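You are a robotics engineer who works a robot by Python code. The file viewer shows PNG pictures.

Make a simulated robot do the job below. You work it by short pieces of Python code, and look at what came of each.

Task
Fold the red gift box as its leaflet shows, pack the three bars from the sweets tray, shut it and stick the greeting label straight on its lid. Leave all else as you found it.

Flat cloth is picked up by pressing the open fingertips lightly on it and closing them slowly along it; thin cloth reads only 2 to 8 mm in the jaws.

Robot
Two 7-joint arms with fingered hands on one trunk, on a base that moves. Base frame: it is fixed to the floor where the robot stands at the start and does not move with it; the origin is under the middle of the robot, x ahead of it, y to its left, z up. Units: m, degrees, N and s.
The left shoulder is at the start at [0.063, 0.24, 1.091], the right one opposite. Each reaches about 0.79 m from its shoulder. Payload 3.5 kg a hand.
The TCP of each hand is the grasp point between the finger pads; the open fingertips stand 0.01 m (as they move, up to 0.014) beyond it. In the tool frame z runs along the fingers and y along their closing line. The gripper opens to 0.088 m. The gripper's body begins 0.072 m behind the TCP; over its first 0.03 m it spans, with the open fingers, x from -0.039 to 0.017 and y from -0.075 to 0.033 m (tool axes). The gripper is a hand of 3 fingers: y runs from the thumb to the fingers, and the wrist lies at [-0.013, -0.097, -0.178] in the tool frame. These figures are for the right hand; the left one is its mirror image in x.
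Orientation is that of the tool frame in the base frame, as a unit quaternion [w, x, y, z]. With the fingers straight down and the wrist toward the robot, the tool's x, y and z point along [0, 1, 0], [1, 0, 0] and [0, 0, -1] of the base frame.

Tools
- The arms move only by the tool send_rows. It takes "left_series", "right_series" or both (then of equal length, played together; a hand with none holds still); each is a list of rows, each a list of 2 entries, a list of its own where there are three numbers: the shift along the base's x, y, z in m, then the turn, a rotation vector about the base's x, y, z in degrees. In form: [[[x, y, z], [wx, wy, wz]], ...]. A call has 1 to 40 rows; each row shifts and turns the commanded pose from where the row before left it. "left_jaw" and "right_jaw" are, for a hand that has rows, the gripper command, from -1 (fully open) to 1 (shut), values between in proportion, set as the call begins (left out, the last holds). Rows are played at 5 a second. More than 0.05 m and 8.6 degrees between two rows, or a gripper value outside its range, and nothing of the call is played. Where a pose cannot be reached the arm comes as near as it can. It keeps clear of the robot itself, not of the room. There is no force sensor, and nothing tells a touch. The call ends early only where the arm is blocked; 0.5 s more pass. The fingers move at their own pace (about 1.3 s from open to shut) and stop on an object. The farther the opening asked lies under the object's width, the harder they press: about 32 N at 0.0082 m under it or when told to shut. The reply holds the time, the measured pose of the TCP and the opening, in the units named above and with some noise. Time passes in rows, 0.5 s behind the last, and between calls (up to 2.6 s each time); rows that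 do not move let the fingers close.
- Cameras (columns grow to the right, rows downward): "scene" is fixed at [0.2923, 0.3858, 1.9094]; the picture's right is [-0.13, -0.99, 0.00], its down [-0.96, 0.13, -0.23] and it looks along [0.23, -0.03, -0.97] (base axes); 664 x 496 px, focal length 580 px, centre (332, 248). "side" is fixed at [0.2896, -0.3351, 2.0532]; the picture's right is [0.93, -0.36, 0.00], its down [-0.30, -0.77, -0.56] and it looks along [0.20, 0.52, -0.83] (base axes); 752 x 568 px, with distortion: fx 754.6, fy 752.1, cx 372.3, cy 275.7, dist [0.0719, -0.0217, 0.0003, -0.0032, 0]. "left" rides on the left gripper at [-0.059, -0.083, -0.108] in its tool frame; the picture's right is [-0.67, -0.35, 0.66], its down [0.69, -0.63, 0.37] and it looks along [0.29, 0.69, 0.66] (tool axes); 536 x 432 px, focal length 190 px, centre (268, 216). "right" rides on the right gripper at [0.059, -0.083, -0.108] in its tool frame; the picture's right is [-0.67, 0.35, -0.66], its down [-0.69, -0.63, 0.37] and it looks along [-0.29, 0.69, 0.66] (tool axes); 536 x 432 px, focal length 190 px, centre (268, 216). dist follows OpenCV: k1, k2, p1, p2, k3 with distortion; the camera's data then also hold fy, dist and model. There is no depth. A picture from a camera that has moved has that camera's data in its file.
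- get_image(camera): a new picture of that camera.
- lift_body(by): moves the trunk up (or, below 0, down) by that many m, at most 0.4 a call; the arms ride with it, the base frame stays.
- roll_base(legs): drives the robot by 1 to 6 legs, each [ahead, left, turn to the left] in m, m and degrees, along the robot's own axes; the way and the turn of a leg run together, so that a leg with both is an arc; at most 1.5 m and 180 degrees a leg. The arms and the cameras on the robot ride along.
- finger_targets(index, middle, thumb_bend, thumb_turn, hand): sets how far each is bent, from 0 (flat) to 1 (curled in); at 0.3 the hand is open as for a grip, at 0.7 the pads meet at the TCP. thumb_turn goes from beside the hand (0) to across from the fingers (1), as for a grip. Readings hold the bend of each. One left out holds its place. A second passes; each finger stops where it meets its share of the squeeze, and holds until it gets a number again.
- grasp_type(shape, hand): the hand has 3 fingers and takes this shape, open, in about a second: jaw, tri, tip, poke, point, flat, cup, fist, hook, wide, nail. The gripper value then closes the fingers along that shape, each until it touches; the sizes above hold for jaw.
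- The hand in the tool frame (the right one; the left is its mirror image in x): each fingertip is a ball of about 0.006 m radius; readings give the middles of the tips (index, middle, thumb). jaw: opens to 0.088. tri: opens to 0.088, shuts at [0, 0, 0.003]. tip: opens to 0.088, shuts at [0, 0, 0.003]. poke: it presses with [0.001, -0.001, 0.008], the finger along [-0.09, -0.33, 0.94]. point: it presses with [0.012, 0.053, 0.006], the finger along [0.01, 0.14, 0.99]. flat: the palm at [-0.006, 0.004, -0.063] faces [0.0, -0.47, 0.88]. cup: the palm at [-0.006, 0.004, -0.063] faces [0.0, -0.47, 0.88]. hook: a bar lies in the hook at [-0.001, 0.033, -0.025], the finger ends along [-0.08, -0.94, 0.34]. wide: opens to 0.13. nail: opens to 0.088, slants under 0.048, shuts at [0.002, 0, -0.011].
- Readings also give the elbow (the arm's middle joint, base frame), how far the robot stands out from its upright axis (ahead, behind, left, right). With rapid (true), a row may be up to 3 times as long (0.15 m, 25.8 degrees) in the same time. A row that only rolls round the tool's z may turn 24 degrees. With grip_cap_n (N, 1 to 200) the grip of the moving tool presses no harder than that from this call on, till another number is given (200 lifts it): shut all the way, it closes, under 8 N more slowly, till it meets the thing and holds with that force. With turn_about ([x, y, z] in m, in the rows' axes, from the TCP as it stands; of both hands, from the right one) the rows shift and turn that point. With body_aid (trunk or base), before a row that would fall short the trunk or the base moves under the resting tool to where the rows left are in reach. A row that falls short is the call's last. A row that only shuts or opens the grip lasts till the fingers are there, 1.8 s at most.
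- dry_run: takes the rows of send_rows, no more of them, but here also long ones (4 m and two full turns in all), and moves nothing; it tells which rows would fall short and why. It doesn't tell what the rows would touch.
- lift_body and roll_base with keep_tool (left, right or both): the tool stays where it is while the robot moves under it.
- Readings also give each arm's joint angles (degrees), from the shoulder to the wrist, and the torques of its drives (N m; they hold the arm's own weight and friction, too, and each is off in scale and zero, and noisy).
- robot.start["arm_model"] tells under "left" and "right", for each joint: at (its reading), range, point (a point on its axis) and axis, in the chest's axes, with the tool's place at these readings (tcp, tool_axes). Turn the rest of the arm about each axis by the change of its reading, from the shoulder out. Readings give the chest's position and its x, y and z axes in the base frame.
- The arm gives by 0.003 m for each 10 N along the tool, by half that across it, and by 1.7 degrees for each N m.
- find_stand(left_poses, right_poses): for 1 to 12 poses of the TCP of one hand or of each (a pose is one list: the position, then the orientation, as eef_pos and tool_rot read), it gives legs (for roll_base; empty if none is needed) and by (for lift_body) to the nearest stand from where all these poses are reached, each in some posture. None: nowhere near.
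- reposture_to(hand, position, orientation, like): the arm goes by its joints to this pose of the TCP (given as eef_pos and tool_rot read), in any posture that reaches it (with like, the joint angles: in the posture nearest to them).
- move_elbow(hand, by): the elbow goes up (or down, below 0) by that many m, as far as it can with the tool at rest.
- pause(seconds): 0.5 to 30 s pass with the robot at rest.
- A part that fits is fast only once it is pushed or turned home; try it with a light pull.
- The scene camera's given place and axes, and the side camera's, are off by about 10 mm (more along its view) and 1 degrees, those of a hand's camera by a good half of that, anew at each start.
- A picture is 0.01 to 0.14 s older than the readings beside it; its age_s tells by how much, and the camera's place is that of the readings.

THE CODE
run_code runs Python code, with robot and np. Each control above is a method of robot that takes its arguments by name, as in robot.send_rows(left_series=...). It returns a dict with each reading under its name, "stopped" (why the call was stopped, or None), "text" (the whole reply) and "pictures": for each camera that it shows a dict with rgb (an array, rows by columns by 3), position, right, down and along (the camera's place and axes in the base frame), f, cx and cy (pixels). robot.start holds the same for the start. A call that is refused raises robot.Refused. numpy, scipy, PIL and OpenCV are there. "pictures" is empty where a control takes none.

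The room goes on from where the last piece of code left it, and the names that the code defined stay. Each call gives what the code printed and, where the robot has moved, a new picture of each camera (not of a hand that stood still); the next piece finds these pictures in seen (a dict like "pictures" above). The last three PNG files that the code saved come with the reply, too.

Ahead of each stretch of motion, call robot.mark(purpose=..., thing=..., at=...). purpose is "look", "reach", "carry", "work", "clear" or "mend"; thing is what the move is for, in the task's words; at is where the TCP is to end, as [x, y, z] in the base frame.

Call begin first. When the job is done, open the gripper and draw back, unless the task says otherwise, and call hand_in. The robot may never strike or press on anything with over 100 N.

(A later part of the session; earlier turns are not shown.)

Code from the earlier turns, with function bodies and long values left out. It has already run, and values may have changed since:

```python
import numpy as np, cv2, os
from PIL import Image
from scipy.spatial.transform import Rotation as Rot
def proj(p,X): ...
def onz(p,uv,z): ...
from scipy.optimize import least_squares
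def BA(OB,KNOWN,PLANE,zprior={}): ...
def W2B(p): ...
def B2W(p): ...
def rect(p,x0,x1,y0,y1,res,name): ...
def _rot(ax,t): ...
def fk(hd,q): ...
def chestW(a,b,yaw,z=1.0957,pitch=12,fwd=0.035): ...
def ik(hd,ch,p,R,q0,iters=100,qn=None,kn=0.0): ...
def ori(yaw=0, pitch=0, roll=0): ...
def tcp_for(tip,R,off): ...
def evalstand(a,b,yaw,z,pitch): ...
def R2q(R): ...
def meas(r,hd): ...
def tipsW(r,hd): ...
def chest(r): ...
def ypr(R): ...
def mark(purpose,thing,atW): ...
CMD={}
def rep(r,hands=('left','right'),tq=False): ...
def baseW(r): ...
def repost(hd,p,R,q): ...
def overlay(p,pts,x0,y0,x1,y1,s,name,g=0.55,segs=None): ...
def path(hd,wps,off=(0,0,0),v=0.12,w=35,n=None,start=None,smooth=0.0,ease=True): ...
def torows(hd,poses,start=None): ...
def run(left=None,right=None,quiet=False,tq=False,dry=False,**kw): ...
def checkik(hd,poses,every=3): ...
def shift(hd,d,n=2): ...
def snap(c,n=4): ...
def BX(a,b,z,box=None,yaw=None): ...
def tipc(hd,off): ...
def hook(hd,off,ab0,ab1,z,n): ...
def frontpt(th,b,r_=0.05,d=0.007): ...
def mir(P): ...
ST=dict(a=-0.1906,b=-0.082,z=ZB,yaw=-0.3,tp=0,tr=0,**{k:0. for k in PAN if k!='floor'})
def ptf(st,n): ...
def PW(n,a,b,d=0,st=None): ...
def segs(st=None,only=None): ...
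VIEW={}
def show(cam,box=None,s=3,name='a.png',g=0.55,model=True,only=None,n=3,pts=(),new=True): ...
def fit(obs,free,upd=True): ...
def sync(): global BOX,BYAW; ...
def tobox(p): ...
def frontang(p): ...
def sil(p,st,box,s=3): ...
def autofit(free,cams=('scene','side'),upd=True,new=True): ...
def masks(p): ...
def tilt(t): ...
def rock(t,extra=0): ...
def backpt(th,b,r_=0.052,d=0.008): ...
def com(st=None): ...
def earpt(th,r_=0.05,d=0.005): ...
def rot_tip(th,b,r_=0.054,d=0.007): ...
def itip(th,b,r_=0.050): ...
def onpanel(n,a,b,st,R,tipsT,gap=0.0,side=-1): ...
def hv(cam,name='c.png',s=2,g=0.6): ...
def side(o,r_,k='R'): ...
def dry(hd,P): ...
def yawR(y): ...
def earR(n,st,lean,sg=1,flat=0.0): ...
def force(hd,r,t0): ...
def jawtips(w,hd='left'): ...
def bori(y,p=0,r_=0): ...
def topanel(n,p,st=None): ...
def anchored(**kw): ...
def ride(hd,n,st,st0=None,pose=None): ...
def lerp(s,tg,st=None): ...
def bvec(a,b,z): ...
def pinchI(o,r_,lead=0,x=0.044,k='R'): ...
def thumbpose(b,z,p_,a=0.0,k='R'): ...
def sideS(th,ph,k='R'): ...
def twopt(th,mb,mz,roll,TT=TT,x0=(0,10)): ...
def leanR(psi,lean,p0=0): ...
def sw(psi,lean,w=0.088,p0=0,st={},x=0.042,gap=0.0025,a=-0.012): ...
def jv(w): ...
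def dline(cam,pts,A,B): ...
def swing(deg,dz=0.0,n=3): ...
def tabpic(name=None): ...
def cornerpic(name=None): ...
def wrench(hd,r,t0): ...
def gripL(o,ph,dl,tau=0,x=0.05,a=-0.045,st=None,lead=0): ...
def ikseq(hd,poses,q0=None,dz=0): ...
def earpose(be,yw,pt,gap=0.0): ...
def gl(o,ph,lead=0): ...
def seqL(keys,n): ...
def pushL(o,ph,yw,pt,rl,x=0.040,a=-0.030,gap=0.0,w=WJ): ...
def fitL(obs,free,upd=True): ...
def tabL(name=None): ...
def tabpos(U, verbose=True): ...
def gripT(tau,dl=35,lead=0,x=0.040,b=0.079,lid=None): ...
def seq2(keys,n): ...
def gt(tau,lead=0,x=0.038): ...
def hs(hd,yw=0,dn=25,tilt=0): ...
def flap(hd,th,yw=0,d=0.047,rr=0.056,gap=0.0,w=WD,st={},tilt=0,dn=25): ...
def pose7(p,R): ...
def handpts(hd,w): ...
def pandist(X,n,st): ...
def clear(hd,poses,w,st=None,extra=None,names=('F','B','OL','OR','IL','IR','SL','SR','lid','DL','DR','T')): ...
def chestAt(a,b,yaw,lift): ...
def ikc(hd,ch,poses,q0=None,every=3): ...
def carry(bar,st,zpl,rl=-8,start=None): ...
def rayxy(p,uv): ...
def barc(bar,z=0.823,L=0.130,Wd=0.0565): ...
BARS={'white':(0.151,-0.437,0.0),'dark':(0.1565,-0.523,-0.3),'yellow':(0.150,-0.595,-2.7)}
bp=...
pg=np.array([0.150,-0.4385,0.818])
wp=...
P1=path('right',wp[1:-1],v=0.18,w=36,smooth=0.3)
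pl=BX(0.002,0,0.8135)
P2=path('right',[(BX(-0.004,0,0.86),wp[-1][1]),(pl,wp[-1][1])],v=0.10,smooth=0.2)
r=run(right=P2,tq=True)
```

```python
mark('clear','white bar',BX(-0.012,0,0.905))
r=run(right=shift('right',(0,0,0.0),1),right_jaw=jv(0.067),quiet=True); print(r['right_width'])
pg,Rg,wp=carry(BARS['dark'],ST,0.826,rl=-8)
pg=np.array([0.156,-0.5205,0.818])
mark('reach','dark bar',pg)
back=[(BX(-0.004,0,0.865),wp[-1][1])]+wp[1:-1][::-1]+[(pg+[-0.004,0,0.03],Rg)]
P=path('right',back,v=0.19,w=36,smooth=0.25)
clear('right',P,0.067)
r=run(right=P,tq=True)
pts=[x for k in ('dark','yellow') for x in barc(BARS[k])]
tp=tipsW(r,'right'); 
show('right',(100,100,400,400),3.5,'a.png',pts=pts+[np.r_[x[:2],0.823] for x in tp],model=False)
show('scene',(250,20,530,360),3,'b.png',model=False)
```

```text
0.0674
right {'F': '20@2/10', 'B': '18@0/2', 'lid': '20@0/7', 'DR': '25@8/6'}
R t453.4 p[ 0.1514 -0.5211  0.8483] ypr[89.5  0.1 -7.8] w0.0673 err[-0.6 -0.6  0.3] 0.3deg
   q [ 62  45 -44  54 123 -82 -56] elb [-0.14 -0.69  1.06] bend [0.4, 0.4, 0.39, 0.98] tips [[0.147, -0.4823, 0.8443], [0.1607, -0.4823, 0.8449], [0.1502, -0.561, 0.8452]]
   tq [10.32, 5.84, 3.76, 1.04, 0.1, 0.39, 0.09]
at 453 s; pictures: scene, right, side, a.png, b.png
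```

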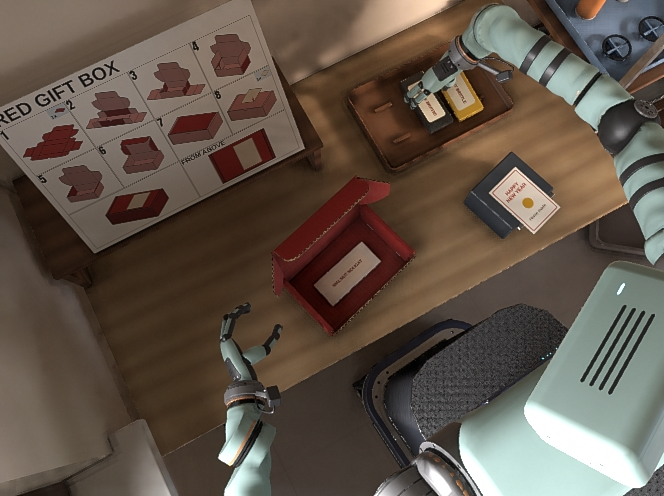

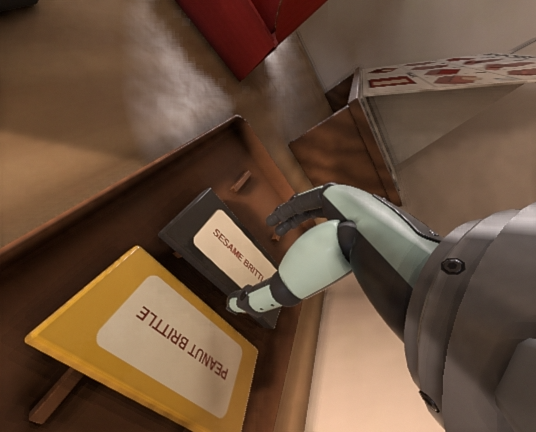

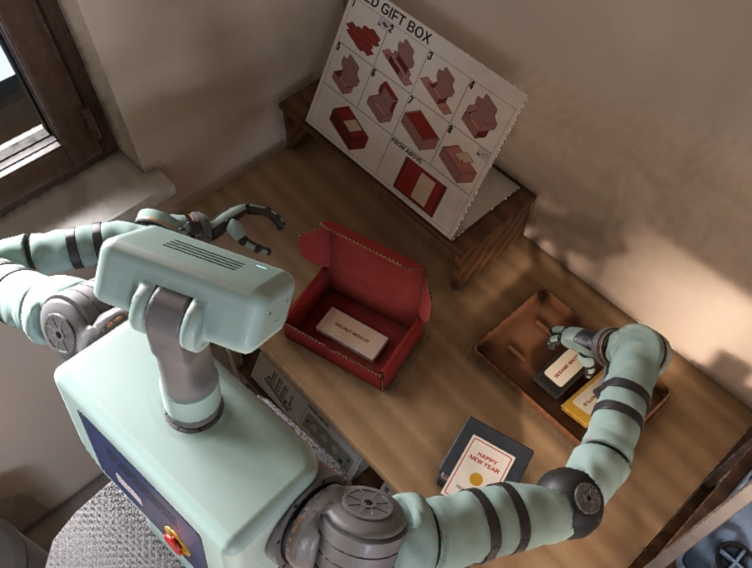

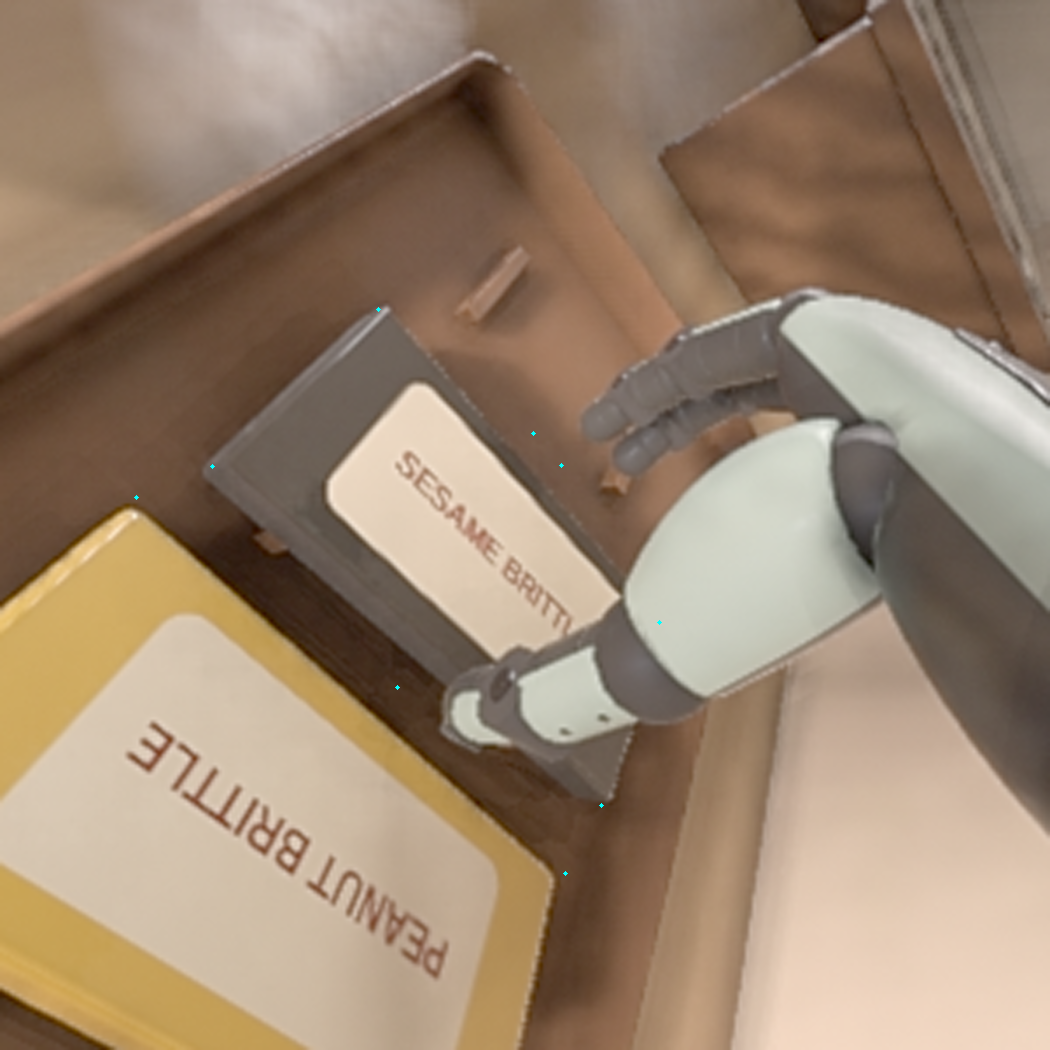

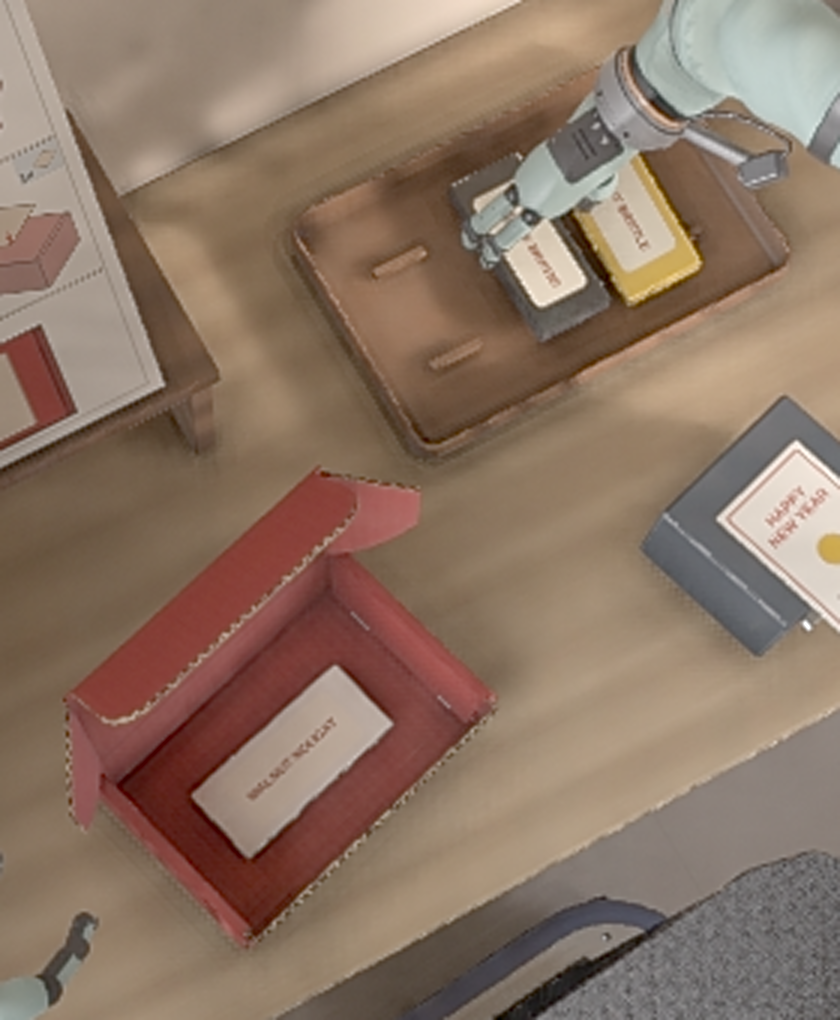

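```python
pg=np.array([0.156,-0.5193,0.8185])
r=run(right=path('right',[(pg,Rg)],v=0.06),tq=True)
ok=np.linalg.norm(meas(r,'right')[0]-pg)<0.002 and r['right_width']>0.065
if ok:
    r=run(right=shift('right',(0,-0.002,0),1),right_jaw=1,grip_cap_n=12,tq=True)
show('right',(100,100,400,400),3.5,'a.png',model=False)
```

```text
R t454.6 p[ 0.1569 -0.5195  0.8191] ypr[89.5  0.1 -7.8] w0.0671 err[ 0.9 -0.2  0.6] 0.3deg
   q [ 61  41 -43  48 122 -80 -61] elb [-0.14 -0.68  1.04] bend [0.4, 0.4, 0.39, 0.98] tips [[0.1526, -0.4807, 0.8151], [0.1662, -0.4807, 0.8157], [0.1567, -0.5596, 0.8164]]
   tq [10.07, 6.27, 3.32, 1.38, 0.07, 0.37, 0.1]
R t455.3 p[ 0.158  -0.5214  0.8187] ypr[89.5 -0.  -7.8] w0.0556 err[ 2.  -0.1  0.2] 0.3deg
   q [ 61  41 -43  47 122 -80 -62] elb [-0.14 -0.68  1.04] bend [0.47, 0.46, 0.42, 0.99] tips [[0.154, -0.4903, 0.8152], [0.1676, -0.4897, 0.8156], [0.1586, -0.5571, 0.8155]]
   tq [10.04, 6.03, 3.36, 1.33, 0.1, 0.33, 0.1]
at 455 s; pictures: scene, right, side, a.png
```

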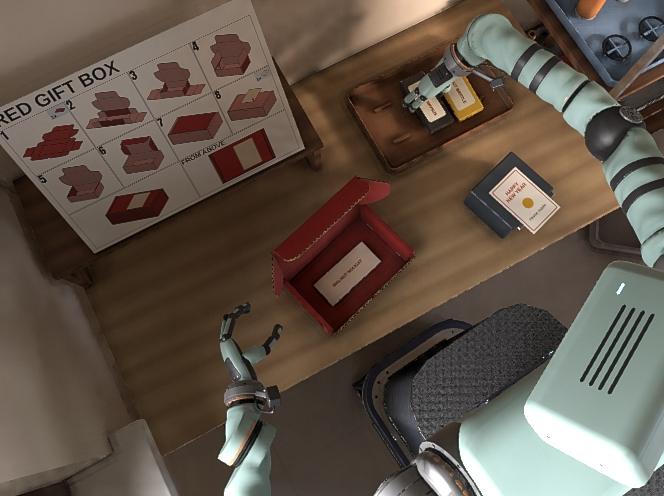

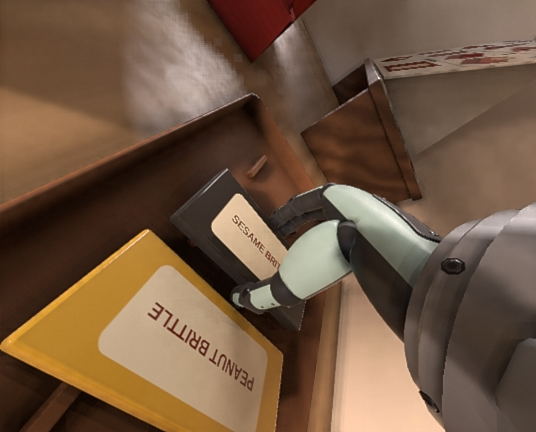

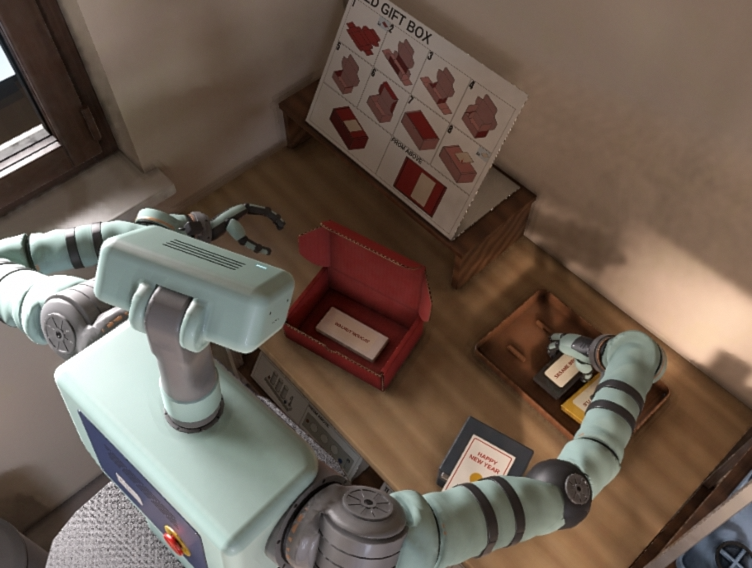

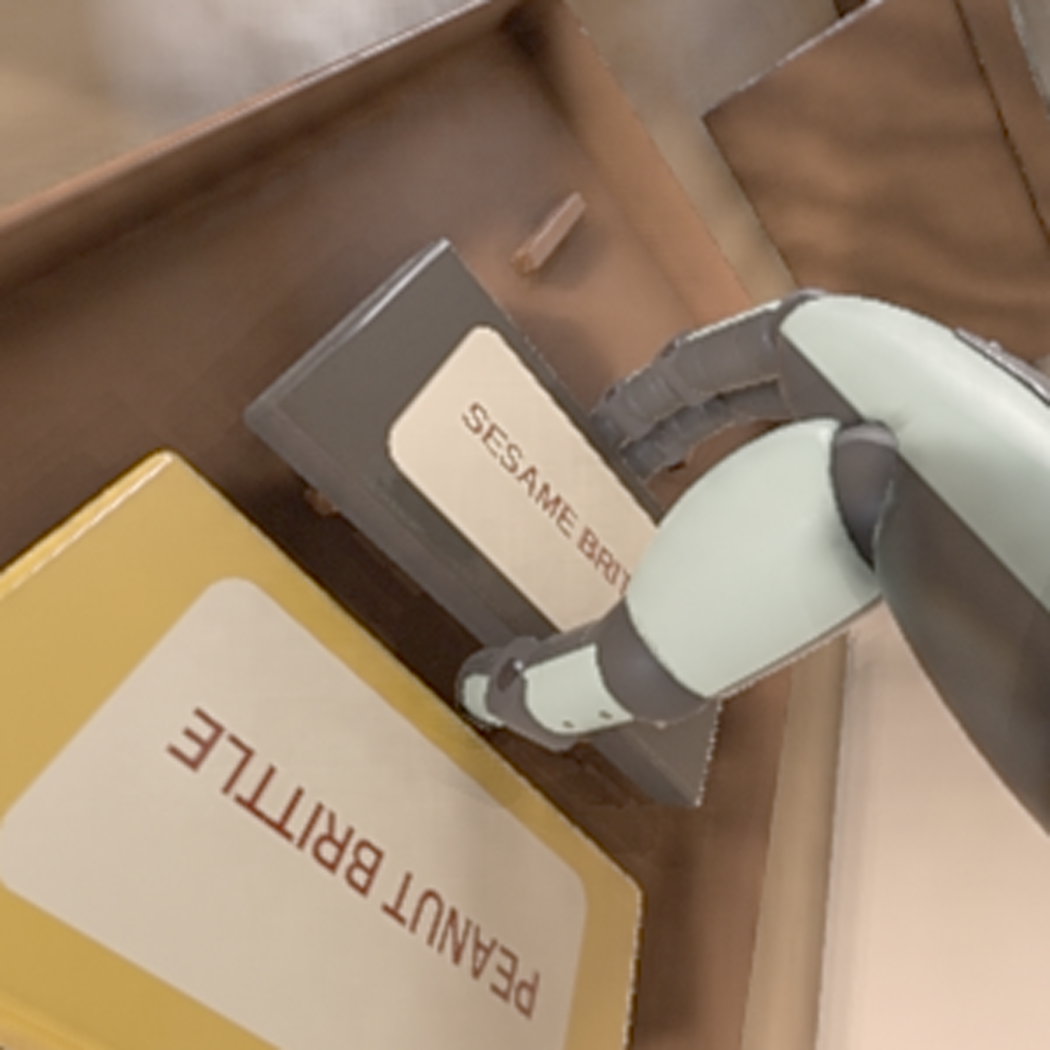

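```python
pg0,Rg,wp=carry(BARS['dark'],ST,0.8265,rl=-8)
pl=BX(0.002,0,0.8265)
mark('carry','dark bar',pl)
p0=CMD['right'][0]
r=run(right=[CMD['right']]+path('right',[(p0+[-0.004,0,0.045],Rg)],v=0.1),quiet=True); print(r['right_width'])
if r['right_width']>0.046:
    P1=path('right',wp[1:-1]+[(BX(-0.002,0,0.85),wp[-1][1])],v=0.18,w=36,smooth=0.25)
    clear('right',P1,0.0565,extra=bp)
    r=run(right=P1,tq=True)
show('right',(60,40,420,400),3,'a.png',model=False)
show('scene',(250,150,450,360),5,'b.png',model=False)
```

```text
0.0516
right {'F': '26@17/10', 'B': '24@19/2', 'IL': '35@19/43', 'IR': '34@17/20', 'SL': '37@18/43', 'SR': '34@16/20', 'lid': '24@19/2', 'DR': '27@11/7'}
R t461.0 p[-0.0882 -0.2048  0.85  ] ypr[15.8  0.1 -8.2] w0.0515 err[-0.9 -0.1  0. ] 0.4deg
   q [  74   10  -78  100   70 -122  128] elb [-0.13 -0.5   1.04] bend [0.49, 0.48, 0.45, 0.99] tips [[-0.0616, -0.1927, 0.8461], [-0.0572, -0.2061, 0.8483], [-0.1199, -0.2147, 0.8464]]
   tq [7.83, 0.6, 4.94, 1.02, -0.71, -0.13, 0.07]
at 461 s; pictures: scene, right, side, a.png, b.png
```

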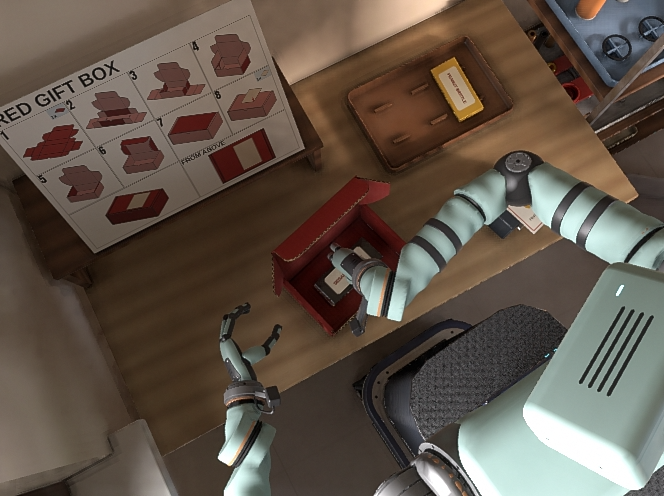

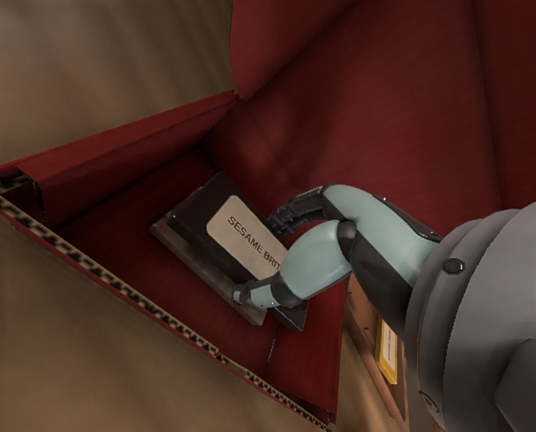

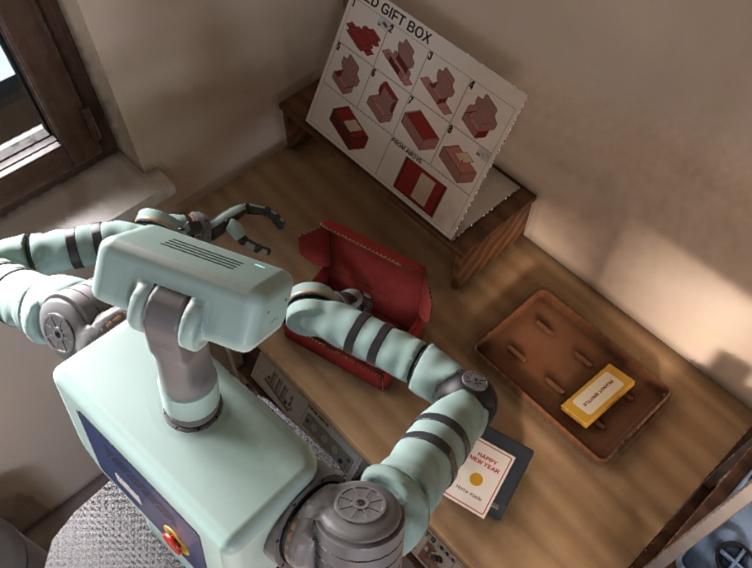

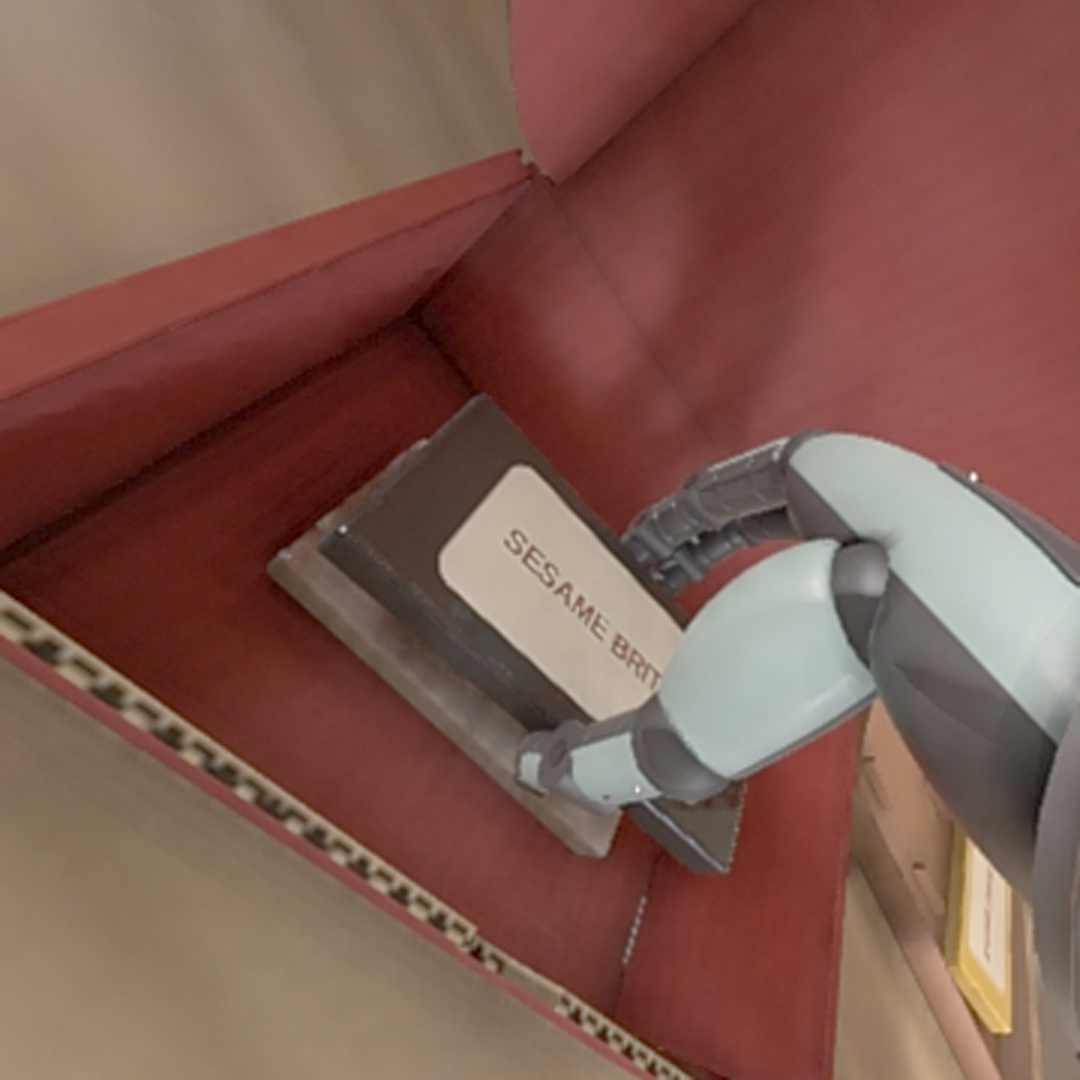

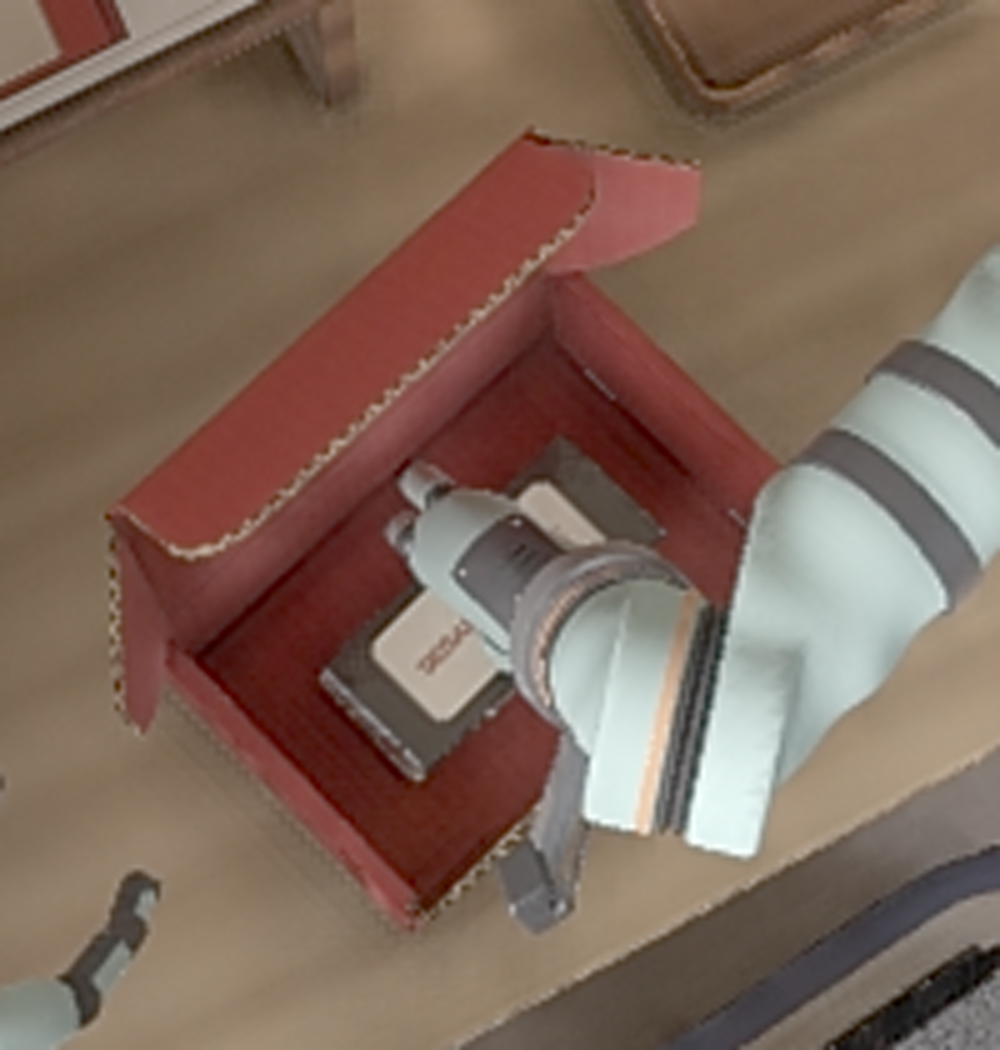

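```python
r=run(right=path('right',[(BX(0.002,0,0.827),wp[-1][1])],v=0.06),tq=True)
a1=show('right',(60,40,420,400),2,None,model=False)
mark('clear','dark bar',BX(-0.012,0,0.905))
r=run(right=shift('right',(0,0,0.0),1),right_jaw=jv(0.070),quiet=True); print(r['right_width'])
a2=show('right',(60,40,420,400),2,None,model=False); Image.fromarray(np.hstack([a1,a2])).save('c.png')
BARS['yellow']=(0.150,-0.5975,-2.7)
pg,Rg,wp=carry(BARS['yellow'],ST,0.841,rl=-8)
pg=np.array([0.150,-0.5965,0.8185])
mark('reach','yellow bar',pg)
back=[(BX(-0.004,0,0.87),wp[-1][1])]+wp[1:-1][::-1]+[(pg+[-0.004,0,0.03],Rg)]
P=path('right',back,v=0.19,w=36,smooth=0.25)
clear('right',P,0.070)
for x in ikseq('right',P+[(pg,Rg)])[::4]: print(x)
r=run(right=P,tq=True)
pts=[x for k in ('yellow',) for x in barc(BARS[k])]
tp=tipsW(r,'right'); 
show('right',(100,100,400,400),3.5,'a.png',pts=pts+[np.r_[x[:2],0.823] for x in tp],model=False)
show('scene',(250,20,530,360),3,'b.png',model=False)
```

```text
R t462.2 p[-0.0831 -0.2033  0.8271] ypr[15.4  0.  -8.2] w0.0515 err[0.3 0.3 0.1] 0.2deg
   q [  72    9  -80   97   65 -118  126] elb [-0.13 -0.5   1.03] bend [0.49, 0.48, 0.45, 0.99] tips [[-0.0564, -0.1914, 0.8231], [-0.0515, -0.204, 0.8246], [-0.1149, -0.213, 0.8236]]
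   tq [8.16, 0.58, 5.21, 1.17, -0.65, -0.13, 0.06]
0.072
right {'F': '20@2/10', 'B': '19@0/2', 'lid': '19@0/2', 'DR': '22@7/6'}
(array([  73,   10,  -78,   99,   69, -121,  127]), np.float64(0.0), 32, array([-0.13, -0.5 ,  1.03]), array([-0.18, -0.22,  1.02]))
(array([  76,   20,  -72,  117,   83, -133,  133]), np.float64(0.0), 27, array([-0.11, -0.55,  1.06]), array([-0.19, -0.27,  1.09]))
(array([  61,   51,  -58,  136,   72, -105,   88]), np.float64(0.0002), 7, array([-0.15, -0.72,  1.06]), array([-0.16, -0.43,  1.11]))
(array([ 49,  76, -45, 121,  91, -61,  14]), np.float64(0.0), 22, array([-0.23, -0.82,  1.12]), array([-0.06, -0.59,  1.11]))
(array([ 50,  70, -42,  88, 126, -71, -40]), np.float64(0.0), 38, array([-0.22, -0.8 ,  1.1 ]), array([ 0.05, -0.69,  1.09]))
(array([ 59,  51, -44,  51, 130, -84, -62]), np.float64(0.0001), 34, array([-0.15, -0.72,  1.06]), array([ 0.13, -0.69,  1.03]))
R t468.1 p[ 0.1466 -0.5961  0.8492] ypr[87.2  0.5 -7.9] w0.0715 err[0.6 0.4 0.7] 0.5deg
   q [ 59  52 -44  52 131 -83 -62] elb [-0.16 -0.73  1.07] bend [0.38, 0.38, 0.38, 0.98] tips [[0.1446, -0.5559, 0.8448], [0.1583, -0.556, 0.8472], [0.1448, -0.6381, 0.8458]]
   tq [9.14, 6.98, 3.7, 0.8, 0.15, 0.33, 0.08]
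at 468 s; pictures: scene, right, side, c.png, a.png, b.png
```

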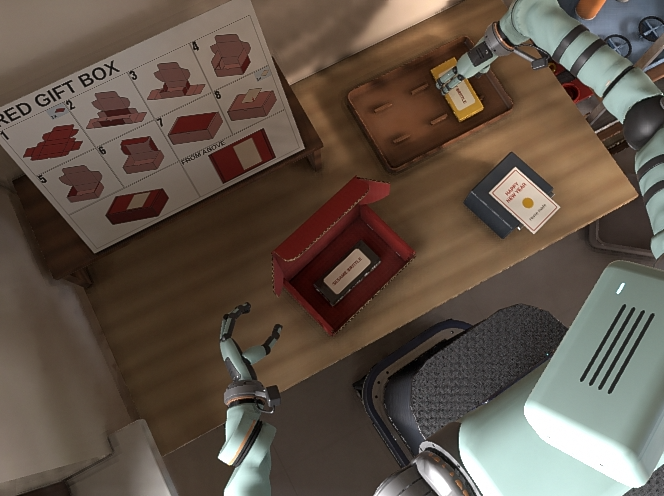

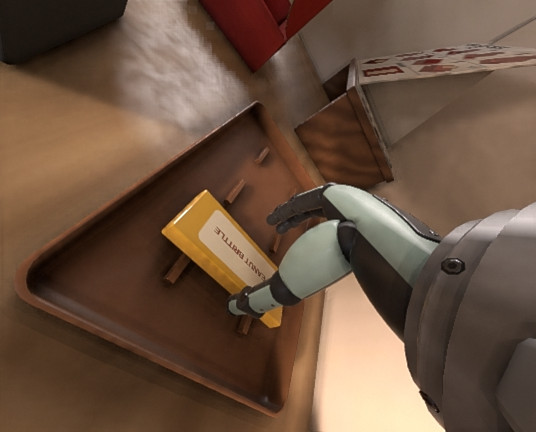

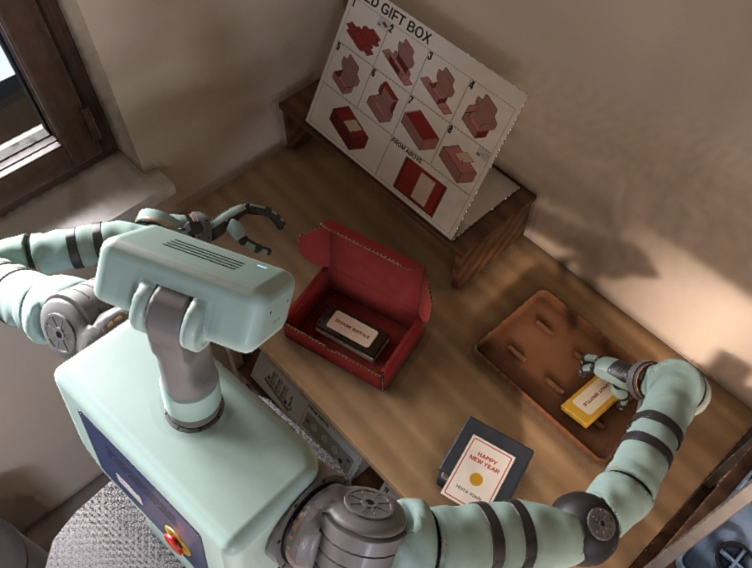

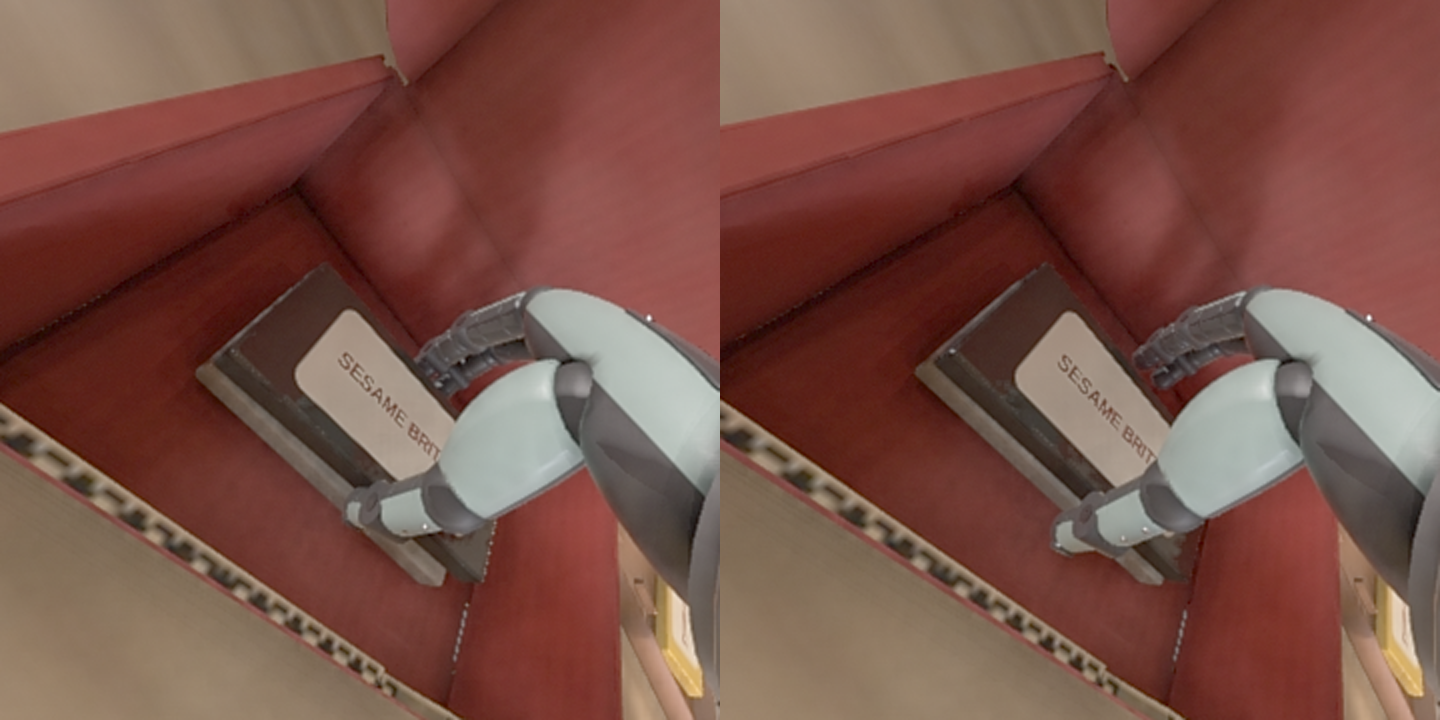

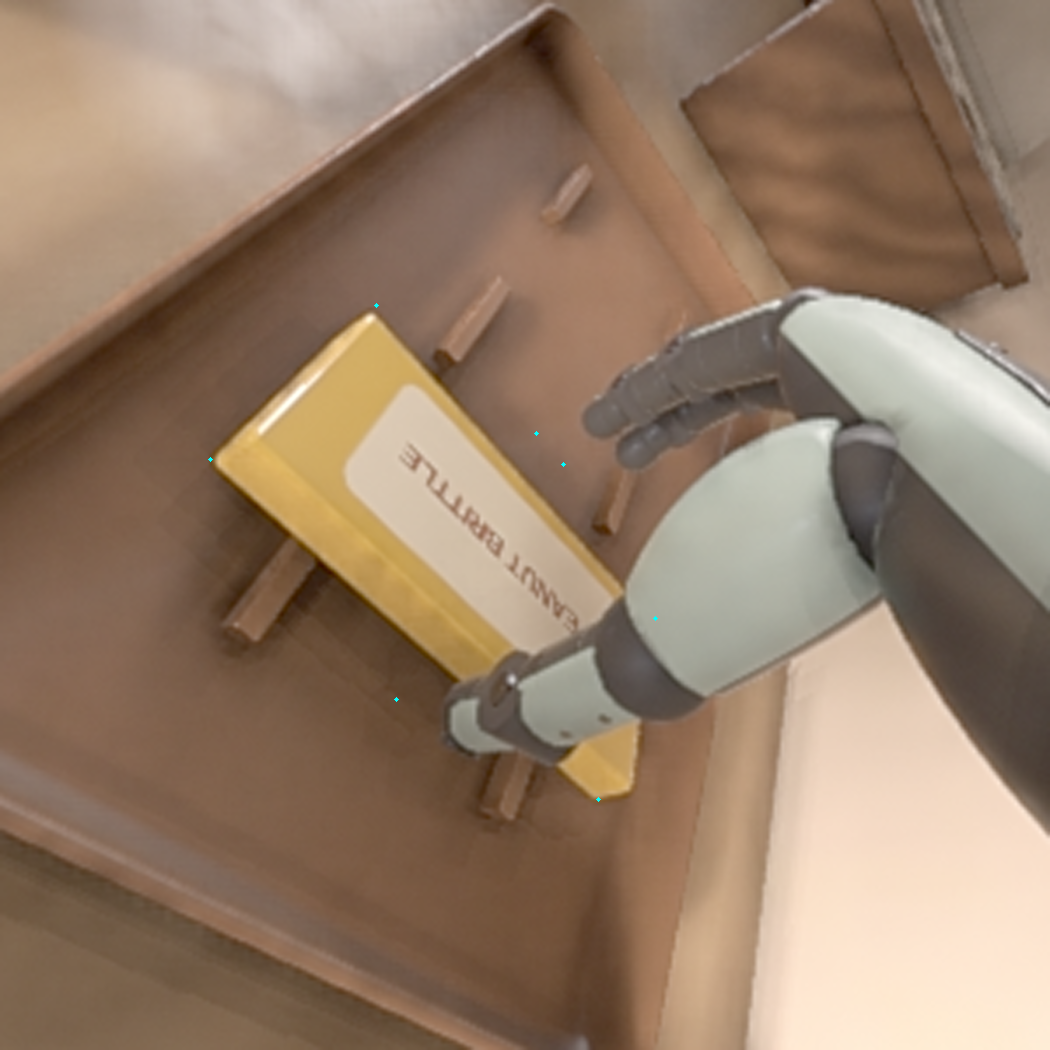

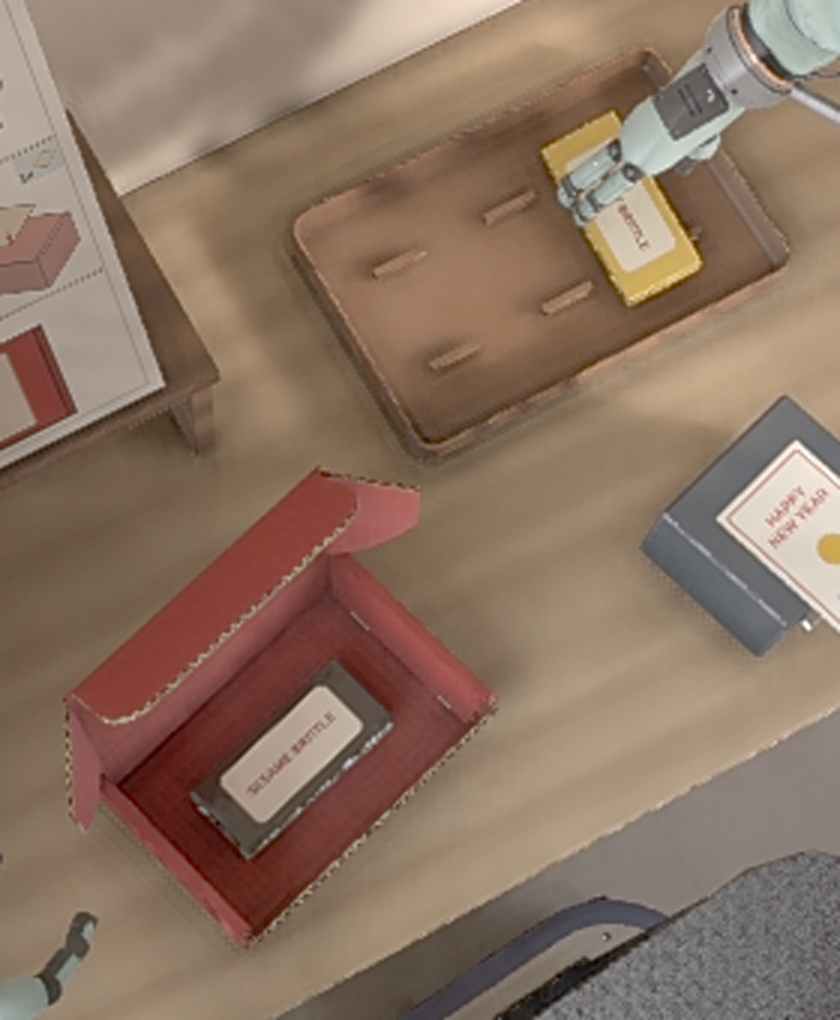

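```python
p,c=VIEW['right']; ps,cs=VIEW['scene']
obs=[((252,436),(-1,-1,1)),((214,461),(-1,-1,0)),((372,313),(-1,1,1)),((634,792),(1,-1,1)),((596,801),(1,-1,0))]
def res(x):
    a,b,y,L,Wd,H=x
    return np.concatenate([proj(p,W2B(np.array([a,b,0.809])+yawR(y)@[s[0]*L/2,s[1]*Wd/2,s[2]*H]))[0]-c(*uv) for uv,s in obs])
s=least_squares(res,[0.15,-0.597,-2.7,0.13,0.056,0.014],x_scale=[.001,.001,1,.001,.001,.001]); print(np.round(s.x,4),np.round(s.fun,1))
for uv in [(540,152),(617,111),(703,262),(627,301)]: print(np.round(B2W(onz(ps,cs(*uv),0.827)),4))
```

```text
[ 0.1573 -0.5967 -2.8959  0.141   0.0452  0.016 ] [-1.4  0.6  0.3 -1.2  1.   1.1  0.9  1.6 -0.5 -2.2]
[ 0.2113 -0.5674  0.827 ]
[ 0.2129 -0.6322  0.827 ]
[ 0.0835 -0.6232  0.827 ]
[ 0.0836 -0.5613  0.827 ]
at 468 s; pictures: none, as the robot has not moved
```

```python
show('right',(150,175,300,345),6,'a.png',model=False,g=0.9,pts=barc(BARS['yellow'])+barc(BARS['yellow'],z=0.809),n=4)
show('side',(540,340,660,450),8,'b.png',model=False,g=0.9,pts=barc(BARS['yellow'])+barc(BARS['yellow'],z=0.809),n=4)
show('scene',(415,40,505,135),10,'c.png',model=False,g=0.8,pts=barc(BARS['yellow'])+barc(BARS['yellow'],z=0.809),n=4)
```

```text
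at 468 s; pictures: a.png, b.png, c.png
```

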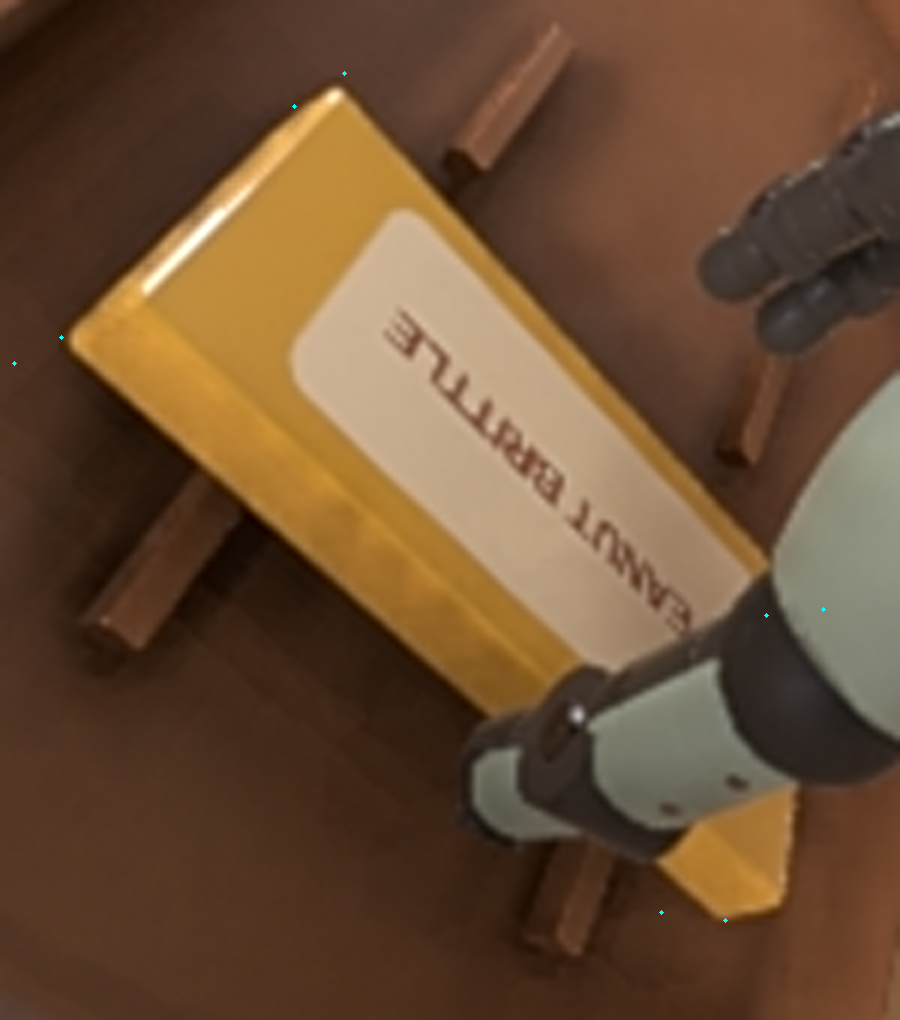

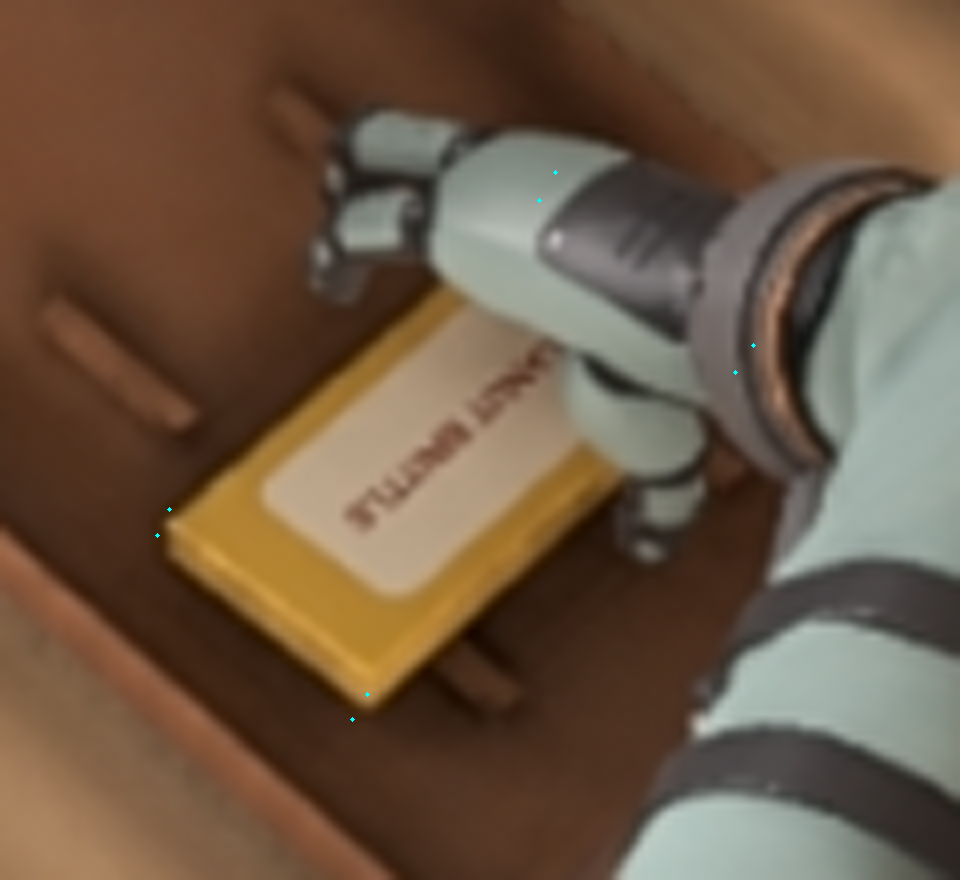

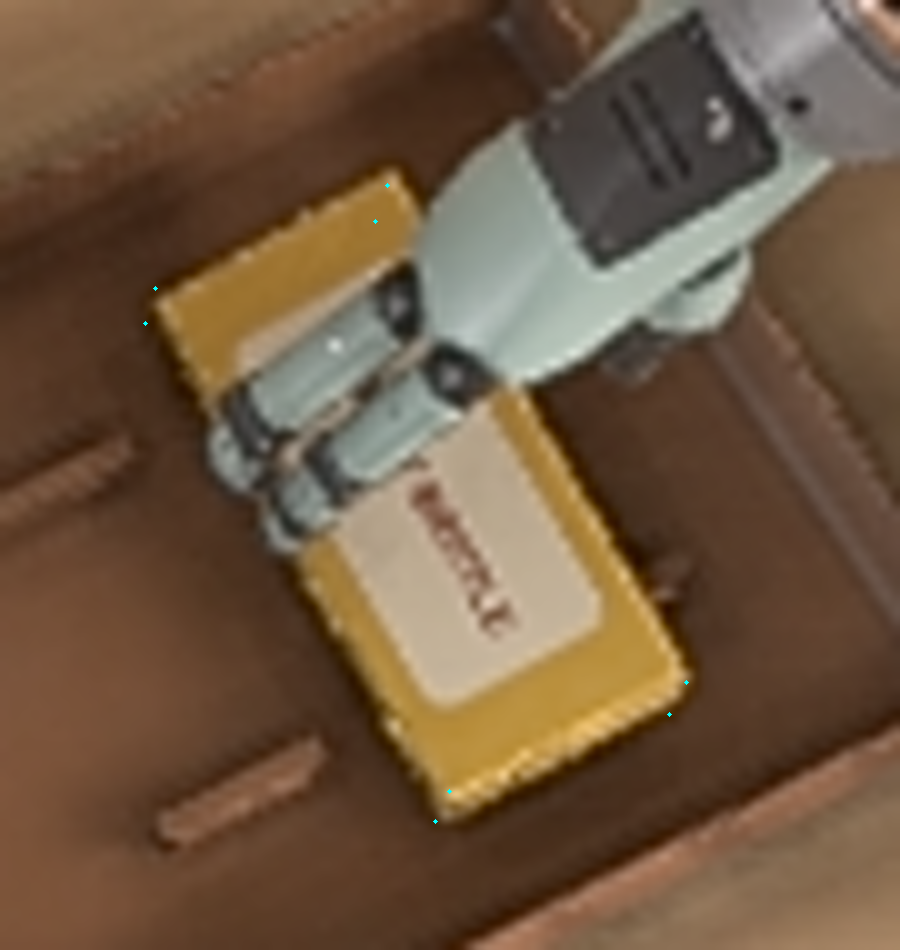

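```python
obs=[('right',(140,297),(-1,-1,1)),('right',(66,342),(-1,-1,-1)),('right',(340,84),(-1,1,1)),('right',(283,112),(-1,1,-1)),('right',(785,905),(1,-1,1)),('right',(722,922),(1,-1,-1)),
     ('scene',(155,300),(1,1,1)),('scene',(395,168),(1,-1,1)),('scene',(690,672),(-1,-1,1)),('scene',(448,803),(-1,1,1)),('side',(168,522),(-1,1,1)),('side',(375,675),(-1,-1,1))]
def res(x):
    a,b,z,y,t,L,Wd,H,da,db=x; R=yawR(y)@Rot.from_euler('x',t,degrees=True).as_matrix()
    return np.concatenate([proj(VIEW[cm][0],W2B(np.array([a,b,z])+(cm!='right')*np.array([da,db,0])+R@[s[0]*L/2,s[1]*Wd/2,s[2]*H/2]))[0]-VIEW[cm][1](*uv) for cm,uv,s in obs]+[[da*300,db*300]])
s=least_squares(res,[0.15,-0.597,0.816,-2.7,0,0.13,0.056,0.014,0,0],x_scale=[.001,.001,.001,1,1,.001,.001,.001,.001,.001]); print(np.round(s.x,4),np.round(s.fun,1))
```

```text
[ 1.51000e-01 -5.96300e-01  8.19900e-01 -2.91890e+00 -1.55098e+01
  1.29800e-01  5.68000e-02  1.23000e-02 -1.80000e-03 -2.50000e-03] [-1.3 -0.2  0.2 -0.2  0.1 -0.2  0.7  1.6  0.4 -0.2 -0.  -0.4  0.2  0.2
  0.1 -0.5  0.4 -0.8 -0.1 -0.  -0.4 -0.3 -0.6 -0.3 -0.5 -0.7]
at 468 s; pictures: none, as the robot has not moved
```

```python
Rg=ori(87.1,-13,-8)
pg=np.array([0.151,-0.5953,0.8240])
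print([np.round(pg+Rg@x,4) for x in jawtips(0.069,'right')[0]],np.round(pg+Rg@jawtips(0.069,'right')[1],4))
P=path('right',[(pg+[-0.002,0.002,0.016],Rg),(pg,Rg)],v=0.05,w=30)
for x in ikseq('right',P)[::2]: print(x)
r=run(right=P,tq=True)
show('right',(100,100,400,400),3.5,'a.png',model=False)
```

```text
[array([ 0.1497, -0.5564,  0.8114]), array([ 0.1635, -0.5571,  0.8133])] [ 0.1479 -0.6349  0.8321]
(array([ 60,  52, -47,  54, 126, -82, -59]), np.float64(0.0), 37, array([-0.15, -0.73,  1.07]), array([ 0.13, -0.68,  1.03]))
(array([ 63,  51, -52,  56, 118, -80, -51]), np.float64(0.0), 46, array([-0.14, -0.72,  1.07]), array([ 0.13, -0.65,  1.03]))
(array([ 62,  49, -52,  54, 117, -79, -54]), np.float64(0.0001), 46, array([-0.14, -0.71,  1.07]), array([ 0.13, -0.65,  1.02]))
R t469.4 p[ 0.1508 -0.595   0.8251] ypr[ 87.  -12.8  -8. ] w0.0715 err[-0.2  0.3  1.1] 0.2deg
   q [ 62  50 -51  55 117 -79 -53] elb [-0.14 -0.71  1.07] bend [0.38, 0.38, 0.38, 0.98] tips [[0.1502, -0.5567, 0.8117], [0.1639, -0.5568, 0.814], [0.1475, -0.6365, 0.8314]]
   tq [9.79, 6.85, 4.11, 0.76, -0.05, 0.33, 0.07]
at 469 s; pictures: scene, right, side, a.png
```

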